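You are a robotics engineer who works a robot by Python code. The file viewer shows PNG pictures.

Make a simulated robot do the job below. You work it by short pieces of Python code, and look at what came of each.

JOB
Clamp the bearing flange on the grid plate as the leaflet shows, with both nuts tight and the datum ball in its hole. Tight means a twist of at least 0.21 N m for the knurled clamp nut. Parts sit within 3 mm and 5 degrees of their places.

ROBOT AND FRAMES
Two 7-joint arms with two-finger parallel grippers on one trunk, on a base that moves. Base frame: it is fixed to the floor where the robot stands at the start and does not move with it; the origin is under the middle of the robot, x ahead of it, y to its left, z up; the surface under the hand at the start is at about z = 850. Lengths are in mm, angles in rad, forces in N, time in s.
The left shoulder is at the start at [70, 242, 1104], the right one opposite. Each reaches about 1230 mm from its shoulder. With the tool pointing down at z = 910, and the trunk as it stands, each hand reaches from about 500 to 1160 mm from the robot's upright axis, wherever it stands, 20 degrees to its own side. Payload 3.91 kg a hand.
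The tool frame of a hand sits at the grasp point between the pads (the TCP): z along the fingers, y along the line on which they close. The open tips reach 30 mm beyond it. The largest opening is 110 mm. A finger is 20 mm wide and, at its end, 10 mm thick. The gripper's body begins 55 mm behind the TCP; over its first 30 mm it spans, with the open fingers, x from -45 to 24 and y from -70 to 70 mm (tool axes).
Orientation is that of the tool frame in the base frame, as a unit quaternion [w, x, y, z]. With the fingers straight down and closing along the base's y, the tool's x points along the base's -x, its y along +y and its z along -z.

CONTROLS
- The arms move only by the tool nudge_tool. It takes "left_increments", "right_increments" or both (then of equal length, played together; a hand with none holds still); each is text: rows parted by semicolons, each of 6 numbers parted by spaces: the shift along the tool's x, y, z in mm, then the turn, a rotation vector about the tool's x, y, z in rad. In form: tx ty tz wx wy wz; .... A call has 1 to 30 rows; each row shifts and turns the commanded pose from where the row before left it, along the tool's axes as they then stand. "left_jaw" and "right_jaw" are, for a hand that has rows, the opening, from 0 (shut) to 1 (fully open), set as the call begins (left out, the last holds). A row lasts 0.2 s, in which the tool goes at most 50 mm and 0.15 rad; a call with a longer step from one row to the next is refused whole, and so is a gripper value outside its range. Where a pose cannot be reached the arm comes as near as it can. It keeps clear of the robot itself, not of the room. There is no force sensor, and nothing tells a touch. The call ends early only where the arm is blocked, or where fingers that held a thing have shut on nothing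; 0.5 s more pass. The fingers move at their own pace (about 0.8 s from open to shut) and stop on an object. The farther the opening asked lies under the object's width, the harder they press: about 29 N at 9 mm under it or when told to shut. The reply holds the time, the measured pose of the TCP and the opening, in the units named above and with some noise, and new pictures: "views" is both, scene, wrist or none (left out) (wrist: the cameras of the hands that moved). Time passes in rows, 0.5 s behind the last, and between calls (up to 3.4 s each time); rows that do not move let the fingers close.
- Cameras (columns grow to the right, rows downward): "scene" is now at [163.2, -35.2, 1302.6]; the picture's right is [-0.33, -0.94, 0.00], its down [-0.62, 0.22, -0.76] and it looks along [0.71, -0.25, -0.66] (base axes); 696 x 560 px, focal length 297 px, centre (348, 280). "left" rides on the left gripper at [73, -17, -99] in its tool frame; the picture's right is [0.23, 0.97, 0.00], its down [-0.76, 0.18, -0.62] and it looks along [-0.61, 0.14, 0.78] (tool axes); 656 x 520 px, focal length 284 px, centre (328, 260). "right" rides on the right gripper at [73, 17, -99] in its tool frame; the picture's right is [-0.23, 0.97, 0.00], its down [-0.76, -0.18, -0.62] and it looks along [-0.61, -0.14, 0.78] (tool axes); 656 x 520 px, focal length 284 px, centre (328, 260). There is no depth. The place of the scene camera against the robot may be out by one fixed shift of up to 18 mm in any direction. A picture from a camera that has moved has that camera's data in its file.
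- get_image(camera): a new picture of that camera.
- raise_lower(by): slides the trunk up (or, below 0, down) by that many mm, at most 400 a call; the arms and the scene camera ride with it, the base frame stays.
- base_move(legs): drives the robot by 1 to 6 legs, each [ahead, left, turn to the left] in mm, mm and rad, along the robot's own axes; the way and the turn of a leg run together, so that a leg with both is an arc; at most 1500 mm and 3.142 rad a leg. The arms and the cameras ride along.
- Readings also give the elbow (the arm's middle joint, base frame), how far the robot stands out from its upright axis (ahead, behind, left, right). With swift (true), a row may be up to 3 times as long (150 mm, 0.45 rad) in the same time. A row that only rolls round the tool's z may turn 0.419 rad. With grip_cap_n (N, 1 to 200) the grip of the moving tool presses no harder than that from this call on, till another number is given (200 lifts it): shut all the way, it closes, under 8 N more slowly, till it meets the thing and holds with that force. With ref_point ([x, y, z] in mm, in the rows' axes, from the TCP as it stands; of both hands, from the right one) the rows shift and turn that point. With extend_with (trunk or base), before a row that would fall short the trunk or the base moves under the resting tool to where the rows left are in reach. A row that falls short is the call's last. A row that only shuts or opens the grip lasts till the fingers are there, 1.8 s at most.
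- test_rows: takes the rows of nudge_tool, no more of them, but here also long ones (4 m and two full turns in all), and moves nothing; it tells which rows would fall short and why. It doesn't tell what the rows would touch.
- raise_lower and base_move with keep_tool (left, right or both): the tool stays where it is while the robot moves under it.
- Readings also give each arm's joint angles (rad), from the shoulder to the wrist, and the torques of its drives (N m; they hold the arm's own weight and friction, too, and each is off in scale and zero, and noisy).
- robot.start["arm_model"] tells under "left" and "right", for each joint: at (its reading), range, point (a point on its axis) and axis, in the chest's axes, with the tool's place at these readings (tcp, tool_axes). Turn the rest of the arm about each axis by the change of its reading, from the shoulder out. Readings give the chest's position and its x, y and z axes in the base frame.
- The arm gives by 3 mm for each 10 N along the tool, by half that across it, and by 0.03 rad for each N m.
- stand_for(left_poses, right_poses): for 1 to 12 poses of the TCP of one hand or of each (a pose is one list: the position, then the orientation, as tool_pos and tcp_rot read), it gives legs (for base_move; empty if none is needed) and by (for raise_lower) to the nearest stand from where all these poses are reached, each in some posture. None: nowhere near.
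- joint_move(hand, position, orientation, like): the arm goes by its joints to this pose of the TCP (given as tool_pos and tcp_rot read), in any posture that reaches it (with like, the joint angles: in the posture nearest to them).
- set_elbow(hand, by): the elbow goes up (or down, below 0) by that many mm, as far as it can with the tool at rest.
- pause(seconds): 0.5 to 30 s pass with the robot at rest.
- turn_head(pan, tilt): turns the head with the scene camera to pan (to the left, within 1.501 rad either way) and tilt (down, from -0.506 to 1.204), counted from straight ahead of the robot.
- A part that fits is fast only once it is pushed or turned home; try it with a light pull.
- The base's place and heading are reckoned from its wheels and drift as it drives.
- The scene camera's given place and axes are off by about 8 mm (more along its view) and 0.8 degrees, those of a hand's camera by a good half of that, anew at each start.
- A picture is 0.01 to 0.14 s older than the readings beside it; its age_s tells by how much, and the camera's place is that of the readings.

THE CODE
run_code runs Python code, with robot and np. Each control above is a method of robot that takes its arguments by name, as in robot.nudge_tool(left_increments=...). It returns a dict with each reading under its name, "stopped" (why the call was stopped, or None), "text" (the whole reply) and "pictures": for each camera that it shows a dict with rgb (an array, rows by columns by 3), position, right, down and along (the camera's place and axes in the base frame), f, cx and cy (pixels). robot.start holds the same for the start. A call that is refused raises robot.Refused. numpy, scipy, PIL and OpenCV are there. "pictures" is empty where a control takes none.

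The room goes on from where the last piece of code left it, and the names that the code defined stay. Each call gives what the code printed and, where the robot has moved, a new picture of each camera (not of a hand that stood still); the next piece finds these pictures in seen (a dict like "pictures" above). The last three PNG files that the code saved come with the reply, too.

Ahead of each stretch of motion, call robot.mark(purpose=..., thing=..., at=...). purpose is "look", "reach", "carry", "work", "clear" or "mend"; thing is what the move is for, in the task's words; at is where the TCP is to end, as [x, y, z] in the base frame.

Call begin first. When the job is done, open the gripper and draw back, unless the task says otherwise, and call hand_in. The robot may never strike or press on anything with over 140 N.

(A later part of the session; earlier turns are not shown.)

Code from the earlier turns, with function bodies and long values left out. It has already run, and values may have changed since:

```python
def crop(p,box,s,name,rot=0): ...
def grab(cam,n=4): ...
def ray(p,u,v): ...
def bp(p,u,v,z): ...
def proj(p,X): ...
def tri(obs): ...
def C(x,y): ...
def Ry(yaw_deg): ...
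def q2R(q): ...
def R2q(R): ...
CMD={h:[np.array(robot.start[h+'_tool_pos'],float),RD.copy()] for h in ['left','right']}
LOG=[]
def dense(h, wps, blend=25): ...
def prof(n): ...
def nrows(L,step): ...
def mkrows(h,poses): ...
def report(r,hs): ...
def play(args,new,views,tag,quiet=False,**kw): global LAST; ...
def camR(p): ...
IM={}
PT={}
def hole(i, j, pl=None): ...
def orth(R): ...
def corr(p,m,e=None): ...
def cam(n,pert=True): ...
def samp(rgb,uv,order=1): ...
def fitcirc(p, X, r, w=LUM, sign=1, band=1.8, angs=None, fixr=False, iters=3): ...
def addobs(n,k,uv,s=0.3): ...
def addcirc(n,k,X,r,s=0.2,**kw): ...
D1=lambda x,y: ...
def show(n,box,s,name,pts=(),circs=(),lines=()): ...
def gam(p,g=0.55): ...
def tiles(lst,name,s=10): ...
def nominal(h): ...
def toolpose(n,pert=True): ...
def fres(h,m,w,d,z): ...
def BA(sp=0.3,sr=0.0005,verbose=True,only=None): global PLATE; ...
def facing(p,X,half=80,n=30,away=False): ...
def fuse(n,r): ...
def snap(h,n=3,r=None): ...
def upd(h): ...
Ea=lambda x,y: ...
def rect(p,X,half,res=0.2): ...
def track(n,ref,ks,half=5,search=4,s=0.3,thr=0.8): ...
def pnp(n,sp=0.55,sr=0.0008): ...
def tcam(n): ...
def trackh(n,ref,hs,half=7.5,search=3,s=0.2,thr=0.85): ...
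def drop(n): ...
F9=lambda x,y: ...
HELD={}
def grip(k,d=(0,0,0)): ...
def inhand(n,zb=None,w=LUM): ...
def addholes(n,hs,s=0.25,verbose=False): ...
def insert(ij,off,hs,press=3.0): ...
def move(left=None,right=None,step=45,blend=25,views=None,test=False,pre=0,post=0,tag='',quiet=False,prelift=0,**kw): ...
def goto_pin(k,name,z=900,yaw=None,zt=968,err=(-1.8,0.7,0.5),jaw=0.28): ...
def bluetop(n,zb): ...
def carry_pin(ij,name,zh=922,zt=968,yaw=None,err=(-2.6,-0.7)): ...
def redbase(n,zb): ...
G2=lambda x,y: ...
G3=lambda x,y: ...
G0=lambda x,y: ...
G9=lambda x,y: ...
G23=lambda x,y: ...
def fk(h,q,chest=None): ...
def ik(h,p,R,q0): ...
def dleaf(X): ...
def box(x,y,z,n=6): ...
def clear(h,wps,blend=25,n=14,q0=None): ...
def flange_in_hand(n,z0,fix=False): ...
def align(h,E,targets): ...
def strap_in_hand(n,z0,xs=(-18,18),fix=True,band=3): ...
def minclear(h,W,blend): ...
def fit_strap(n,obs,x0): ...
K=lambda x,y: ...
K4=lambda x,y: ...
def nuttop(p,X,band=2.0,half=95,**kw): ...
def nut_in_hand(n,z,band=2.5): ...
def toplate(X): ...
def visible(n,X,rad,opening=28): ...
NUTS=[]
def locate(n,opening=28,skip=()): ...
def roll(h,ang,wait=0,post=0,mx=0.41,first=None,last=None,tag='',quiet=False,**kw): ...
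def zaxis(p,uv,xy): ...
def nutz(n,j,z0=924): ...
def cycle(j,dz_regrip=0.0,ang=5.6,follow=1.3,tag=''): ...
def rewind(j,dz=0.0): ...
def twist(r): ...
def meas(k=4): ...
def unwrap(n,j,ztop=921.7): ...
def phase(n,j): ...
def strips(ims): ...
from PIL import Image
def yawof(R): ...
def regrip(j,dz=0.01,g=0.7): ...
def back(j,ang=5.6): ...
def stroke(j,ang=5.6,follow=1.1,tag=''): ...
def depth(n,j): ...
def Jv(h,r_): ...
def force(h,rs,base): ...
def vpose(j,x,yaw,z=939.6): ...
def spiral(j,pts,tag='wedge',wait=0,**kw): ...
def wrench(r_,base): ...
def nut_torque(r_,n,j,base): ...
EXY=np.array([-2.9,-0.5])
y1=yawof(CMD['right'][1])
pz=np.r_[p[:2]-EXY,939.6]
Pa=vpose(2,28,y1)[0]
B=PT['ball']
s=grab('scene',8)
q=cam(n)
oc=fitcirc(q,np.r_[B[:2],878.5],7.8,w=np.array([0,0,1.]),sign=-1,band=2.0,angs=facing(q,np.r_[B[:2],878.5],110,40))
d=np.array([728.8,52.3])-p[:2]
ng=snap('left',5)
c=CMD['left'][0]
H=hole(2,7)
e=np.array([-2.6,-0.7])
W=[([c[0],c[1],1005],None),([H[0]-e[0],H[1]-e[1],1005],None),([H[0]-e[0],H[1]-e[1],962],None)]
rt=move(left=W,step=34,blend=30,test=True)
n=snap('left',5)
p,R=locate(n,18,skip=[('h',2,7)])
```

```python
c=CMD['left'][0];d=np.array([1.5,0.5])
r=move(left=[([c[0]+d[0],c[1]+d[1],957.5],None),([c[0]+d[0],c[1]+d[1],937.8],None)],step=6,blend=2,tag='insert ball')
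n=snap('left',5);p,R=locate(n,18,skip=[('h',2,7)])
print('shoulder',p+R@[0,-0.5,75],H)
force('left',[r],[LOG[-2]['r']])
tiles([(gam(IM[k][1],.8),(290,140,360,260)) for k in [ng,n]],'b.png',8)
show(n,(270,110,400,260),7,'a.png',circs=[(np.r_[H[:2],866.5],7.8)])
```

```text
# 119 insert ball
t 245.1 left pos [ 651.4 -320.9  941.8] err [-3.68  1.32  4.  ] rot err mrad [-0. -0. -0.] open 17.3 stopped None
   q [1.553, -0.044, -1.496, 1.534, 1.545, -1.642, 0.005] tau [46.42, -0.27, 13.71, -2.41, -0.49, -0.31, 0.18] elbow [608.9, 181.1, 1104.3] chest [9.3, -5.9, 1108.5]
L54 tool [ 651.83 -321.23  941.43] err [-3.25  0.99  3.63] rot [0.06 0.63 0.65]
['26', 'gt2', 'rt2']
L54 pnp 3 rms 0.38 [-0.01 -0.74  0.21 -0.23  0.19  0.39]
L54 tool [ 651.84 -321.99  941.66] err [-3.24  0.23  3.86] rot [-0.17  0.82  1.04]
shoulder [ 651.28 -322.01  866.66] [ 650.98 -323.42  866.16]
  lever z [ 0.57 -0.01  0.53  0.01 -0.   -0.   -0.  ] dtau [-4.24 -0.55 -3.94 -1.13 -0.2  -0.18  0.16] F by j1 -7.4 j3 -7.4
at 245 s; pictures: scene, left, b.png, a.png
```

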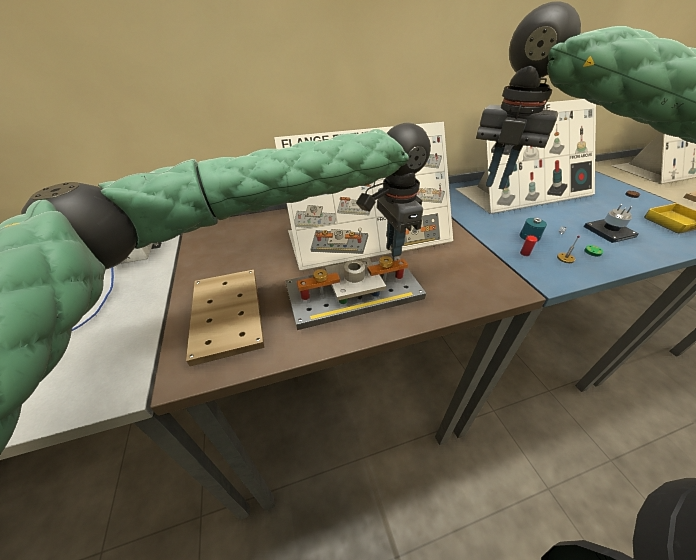

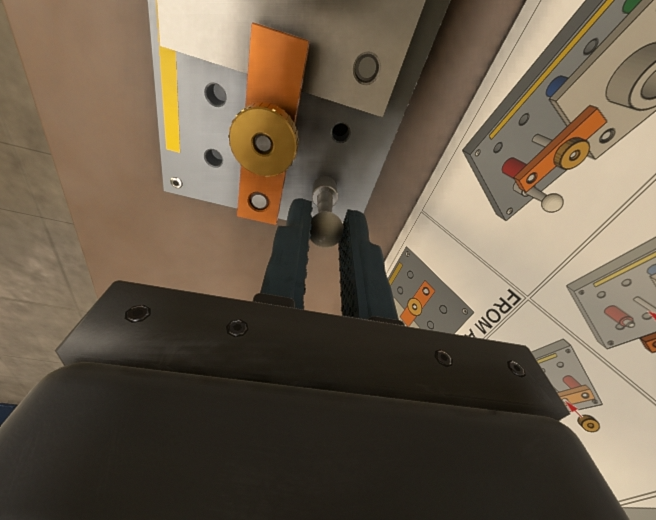

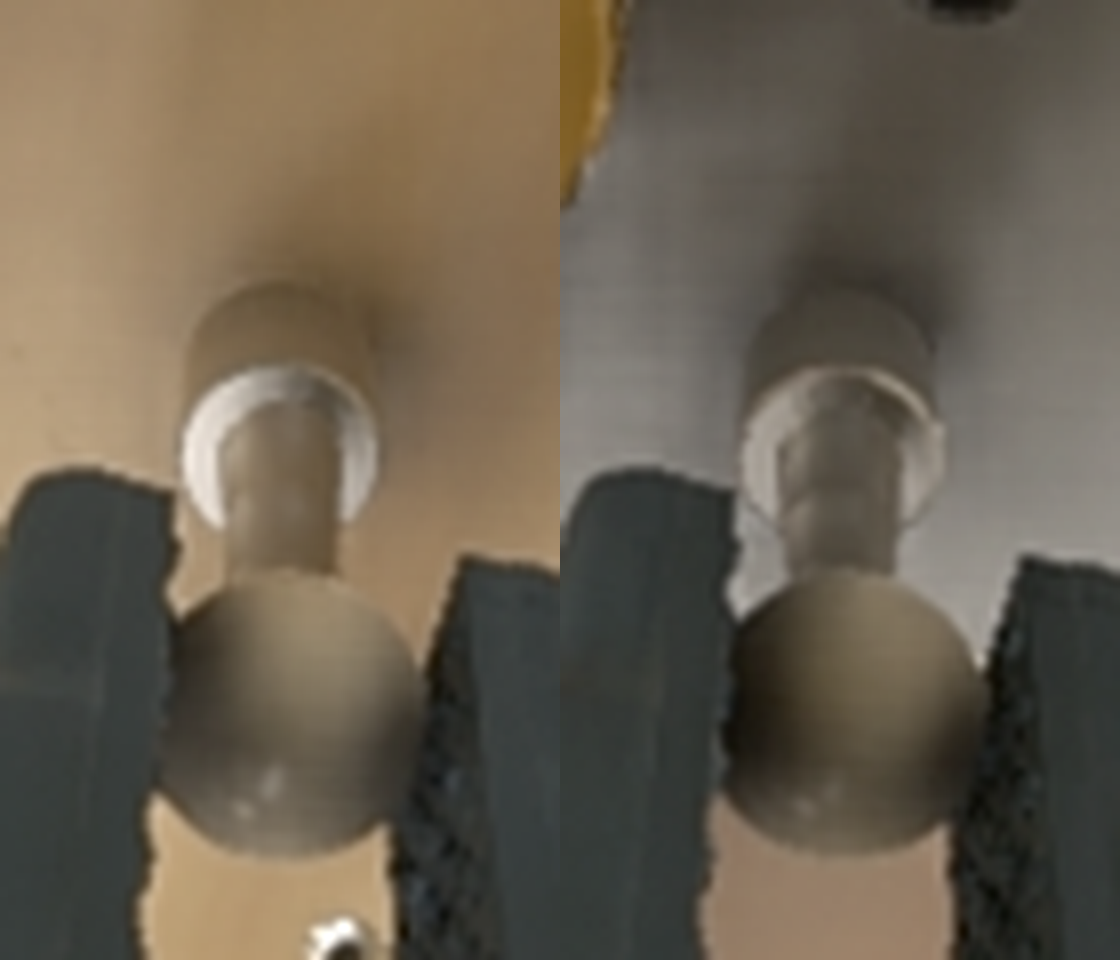

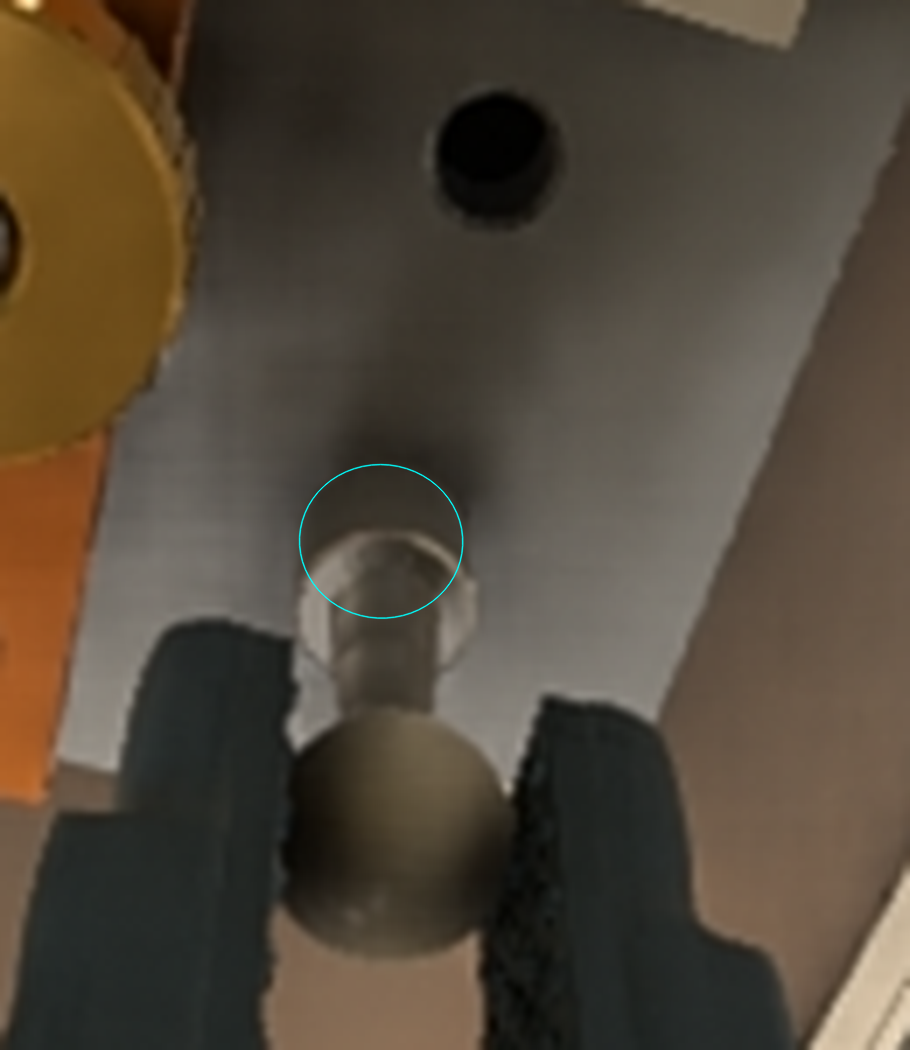

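```python
g=IM['R59'][1]
crop(g,(0,0,240,340),4,'a.png',rot=-90)
g2=IM['L54'][1]
crop(g2,(400,0,656,400),3.5,'b.png',rot=125)
print([(k,np.round(toolpose(k)[0]),round(yawof(toolpose(k)[1]))) for k in IM if k.startswith('R') and int(k[1:])<4])
```

```text
[('R0', array([ 745., -281., 1206.]), 0), ('R1', array([ 619., -482., 1111.]), 0), ('R2', array([ 668., -441.,  917.]), 20), ('R3', array([ 669., -443.,  884.]), 20)]
at 245 s; pictures: a.png, b.png
```

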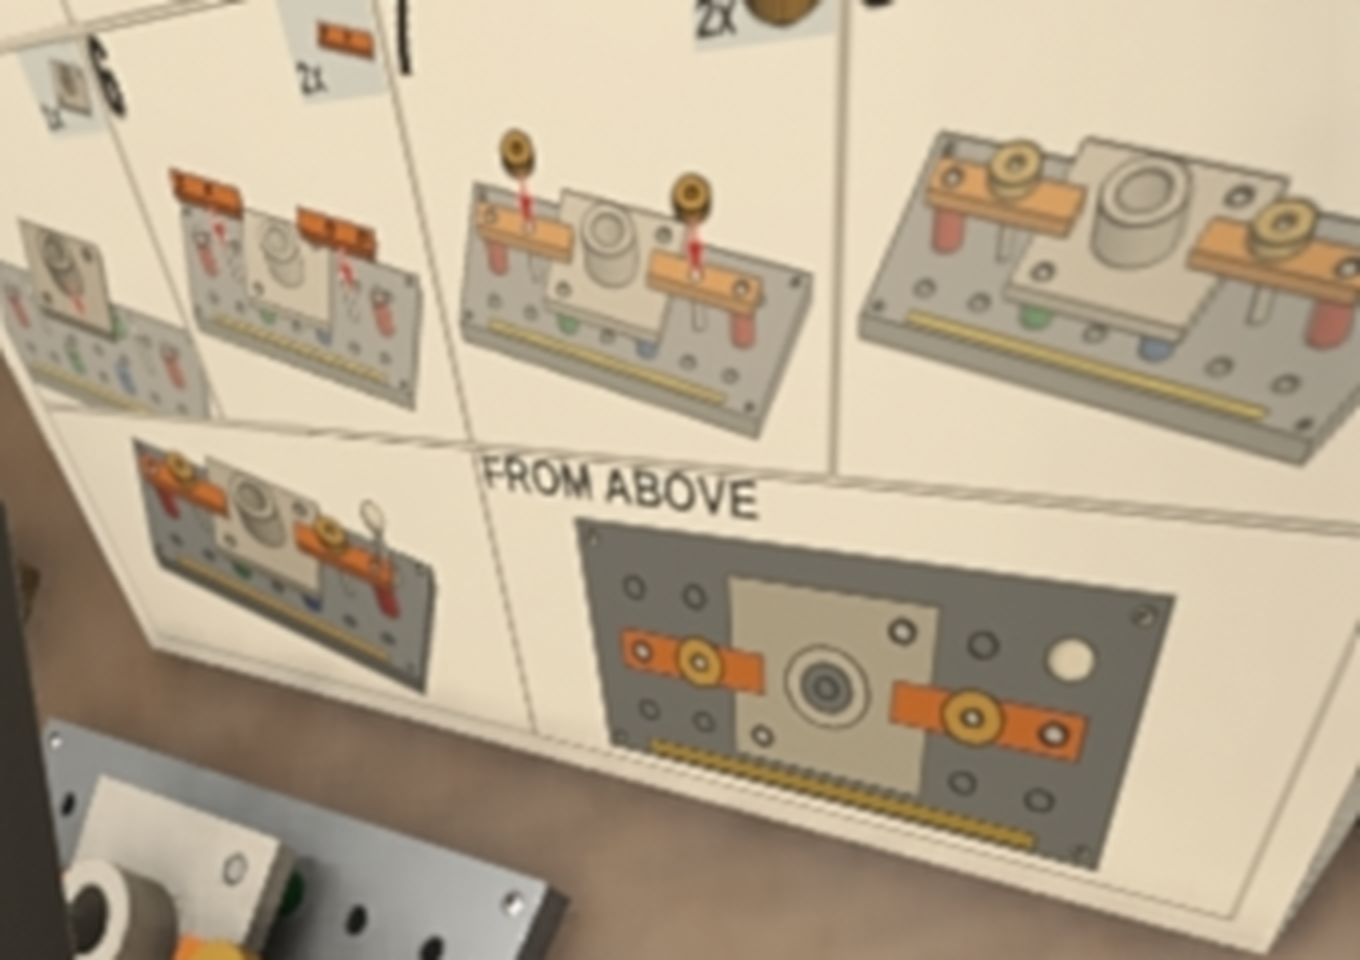

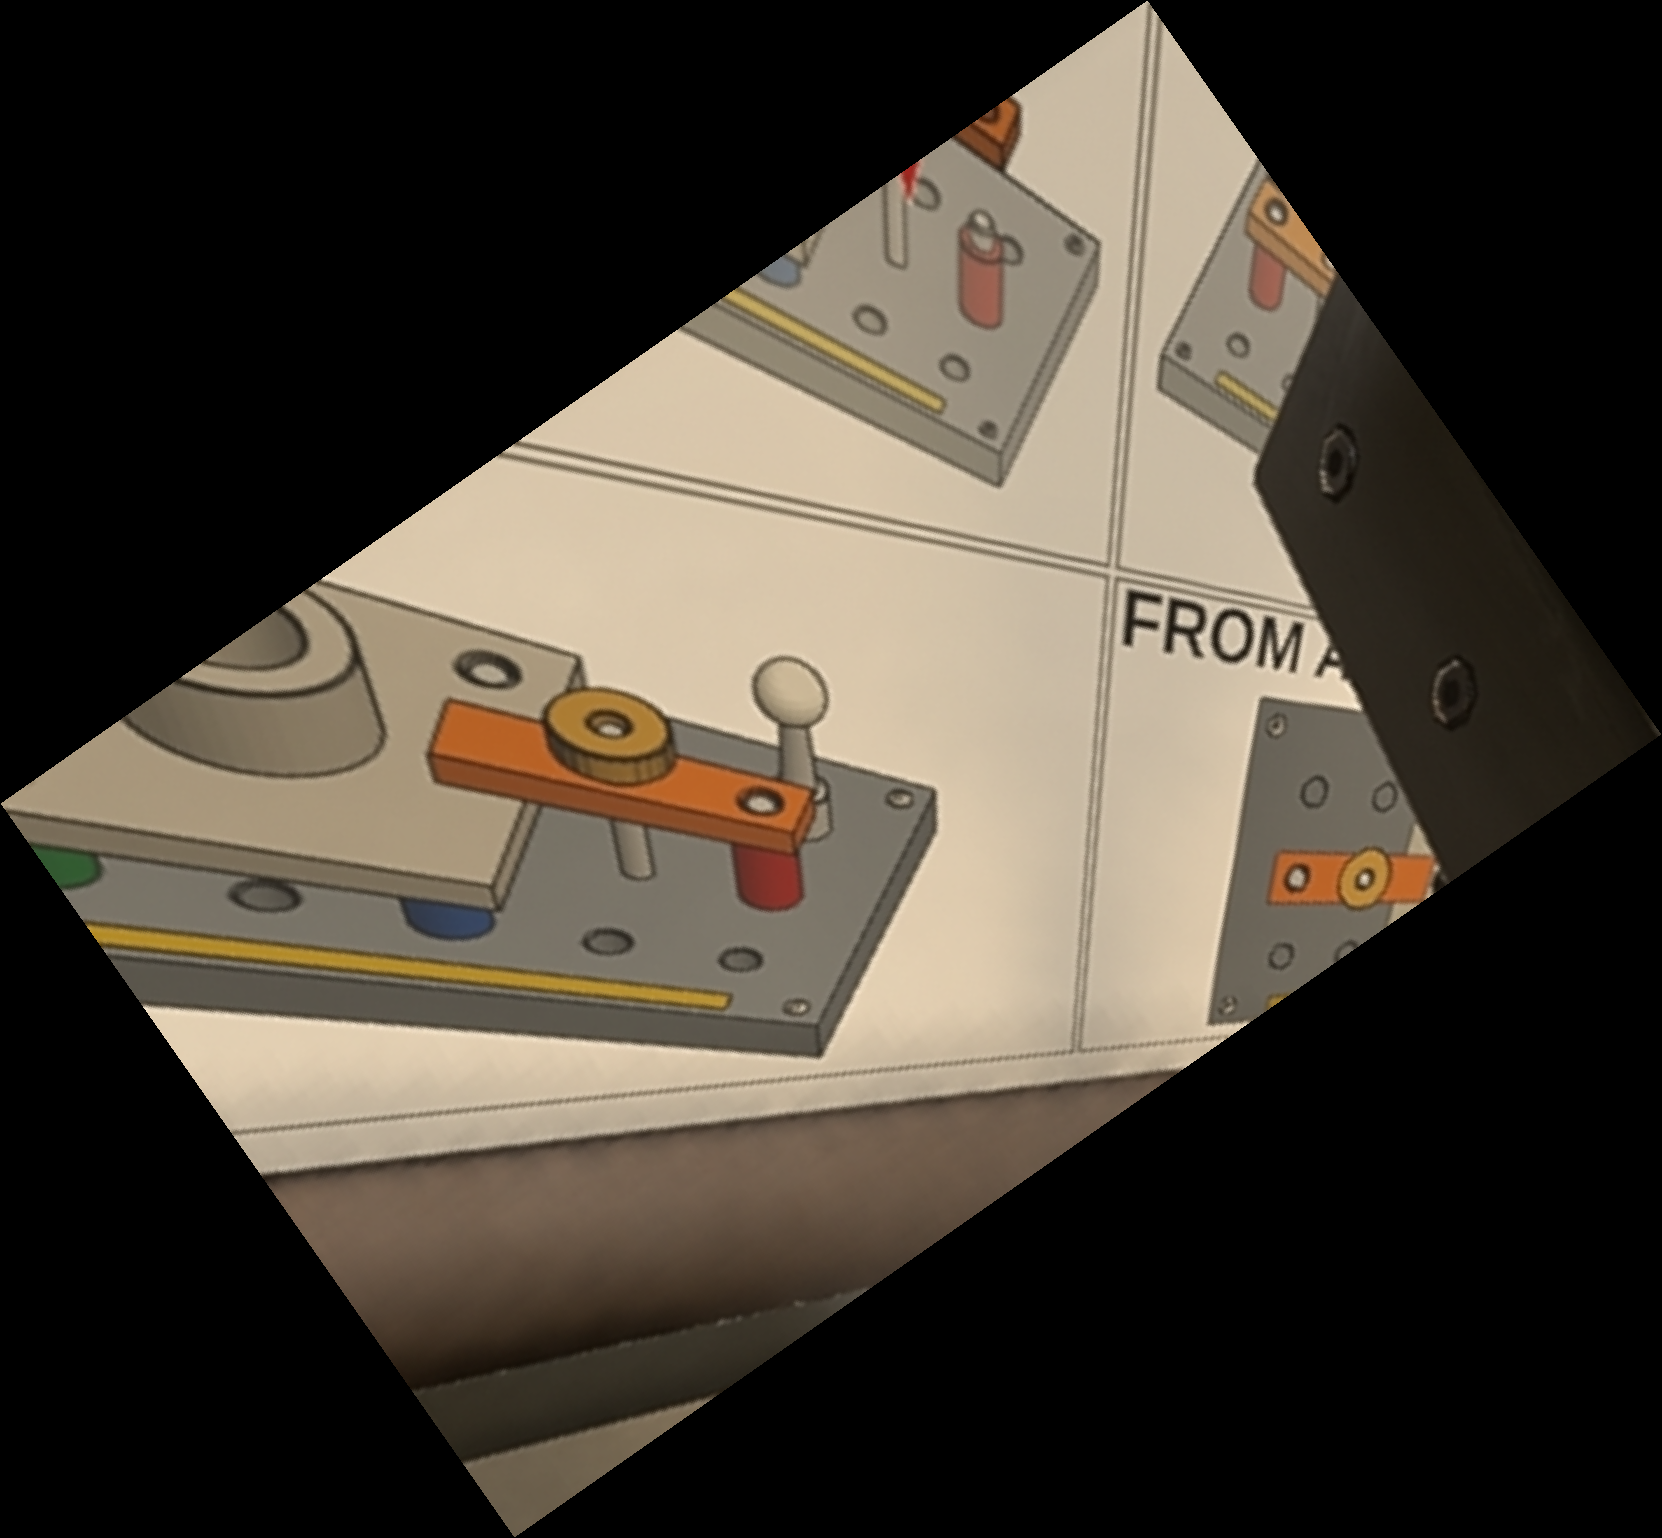

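```python
c=CMD['left'][0]
W=[([c[0],c[1],1005],None),([620,60,1090],None)]
print(minclear('left',W,25))
rt=move(left=W,right=[(CMD['right'][0],None)],step=45,blend=25,pre=2,prelift=3,test=True);assert 'every row' in rt['text']
robot.mark(purpose='clear',thing='datum ball',at=[620,60,1090])
r=move(left=W,right=[(CMD['right'][0],None)],step=45,blend=25,pre=2,prelift=3,left_jaw=0.32,right_jaw=0.6,tag='clear')
nl=snap('left',6);nr=snap('right',8)
s=grab('scene',10);crop(s,(275,215,455,335),8,'a.png')
H=hole(2,7)
locate(nr,66)
show(nr,(170,185,320,335),7,'b.png',pts=[np.r_[H[:2],920.2]],circs=[(np.r_[H[:2],866.5],7.8),(np.r_[hole(1,6)[:2],922],14)])
s0=robot.start['pictures']['scene']['rgb']
Image.fromarray(np.hstack([s0,s['rgb']])).save('c.png')
```

```text
74.32459706448878
14 every row is in reach
# 120 clear
t 249.1 left pos [ 616.2   60.6 1090.7] err [-3.8  0.6  0.7] rot err mrad [ 1.41  1.41 -0.  ] open 35.0 stopped None
   q [1.707, 0.654, -1.36, 2.08, 1.806, -1.772, -0.112] tau [43.96, -2.06, 15.44, -4.6, -0.15, -0.18, 0.09] elbow [515.3, 544.6, 1176.7] chest [9.1, -3.0, 1107.5]
t 249.1 right pos [ 596.8 -499.6 1091. ] err [-3.2  0.4  1. ] rot err mrad [-0.86 -1.81  3.09] open 65.8 stopped None
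   q [1.848, 1.403, -1.506, 2.054, -1.377, 1.84, 1.566] tau [13.77, -11.16, 17.72, -1.89, -1.09, -0.35, -0.51] elbow [189.9, -770.5, 1146.1] chest [9.1, -3.0, 1107.5]
L55 tool [ 615.54   60.66 1090.08] err [-4.46  0.66  0.08] rot [1.27 2.43 0.11]
R60 tool [ 597.12 -499.94 1091.56] err [-2.88  0.06  1.56] rot [ 0.19 -1.73  1.71]
['07']
R60 pnp 1 rms 0.13 [-0.13 -0.23 -0.15 -0.24  0.07  0.09]
R60 tool [ 596.98 -500.2  1091.4 ] err [-3.02 -0.2   1.4 ] rot [-0.05 -1.65  1.8 ]
at 249 s; pictures: scene, right, left, a.png, b.png, c.png
```

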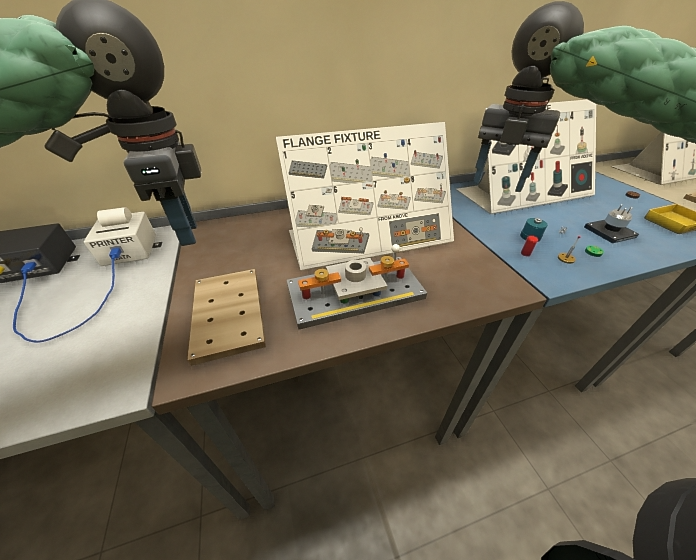

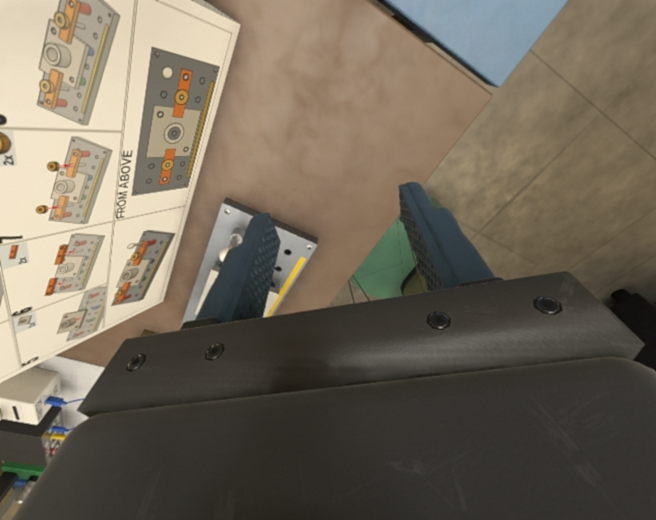

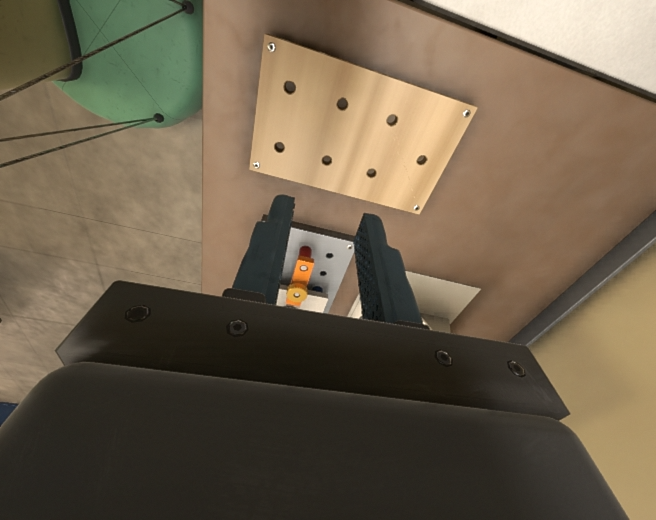

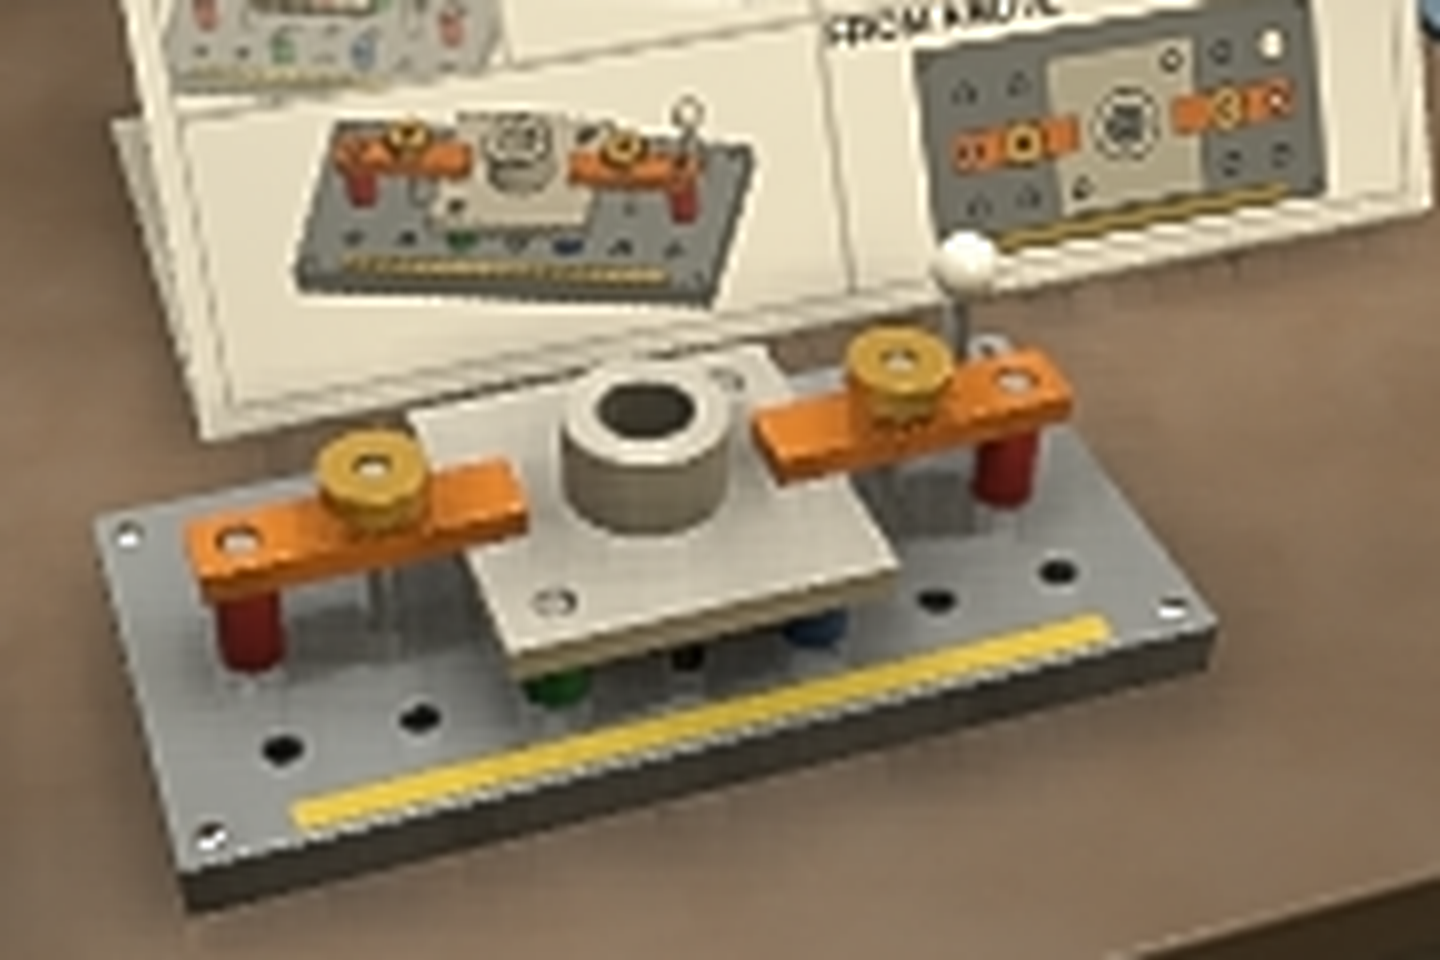

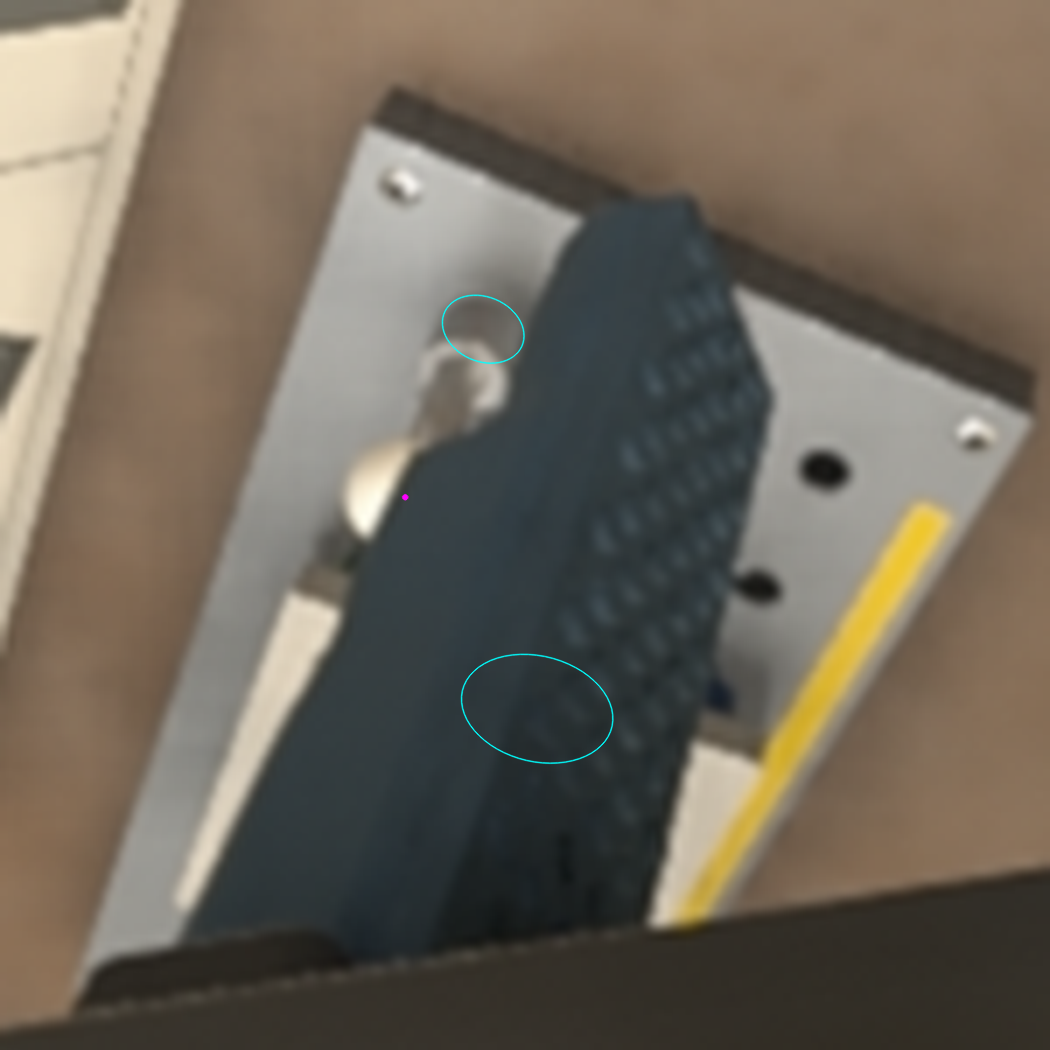

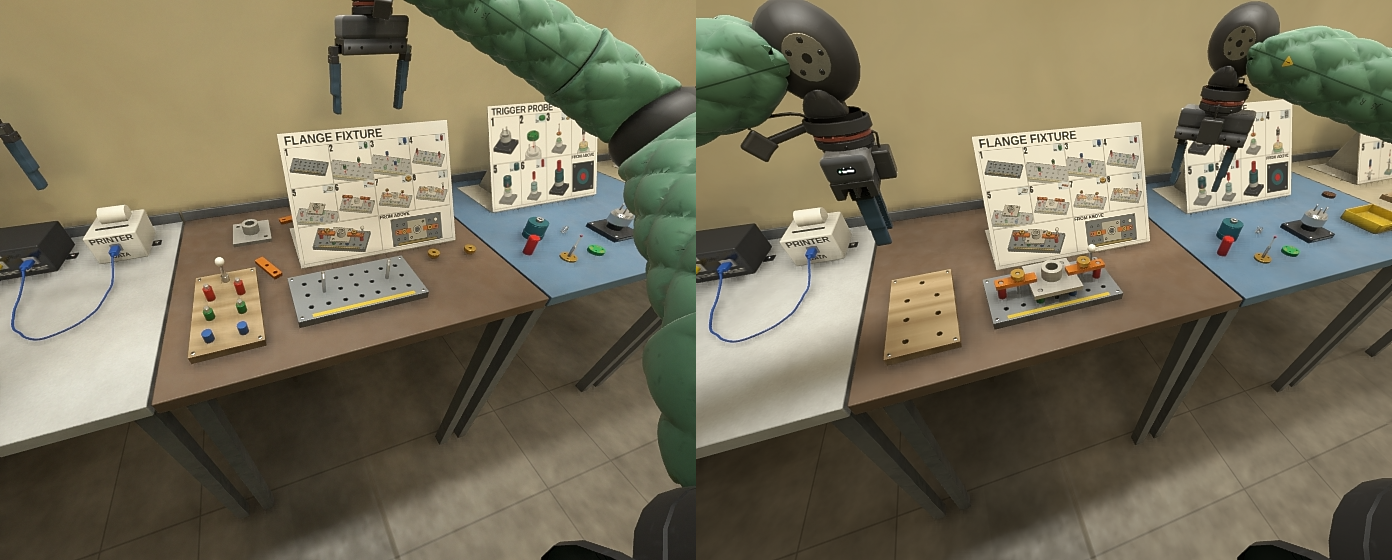

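Request:
hand_in()

```text
Handed in.
```

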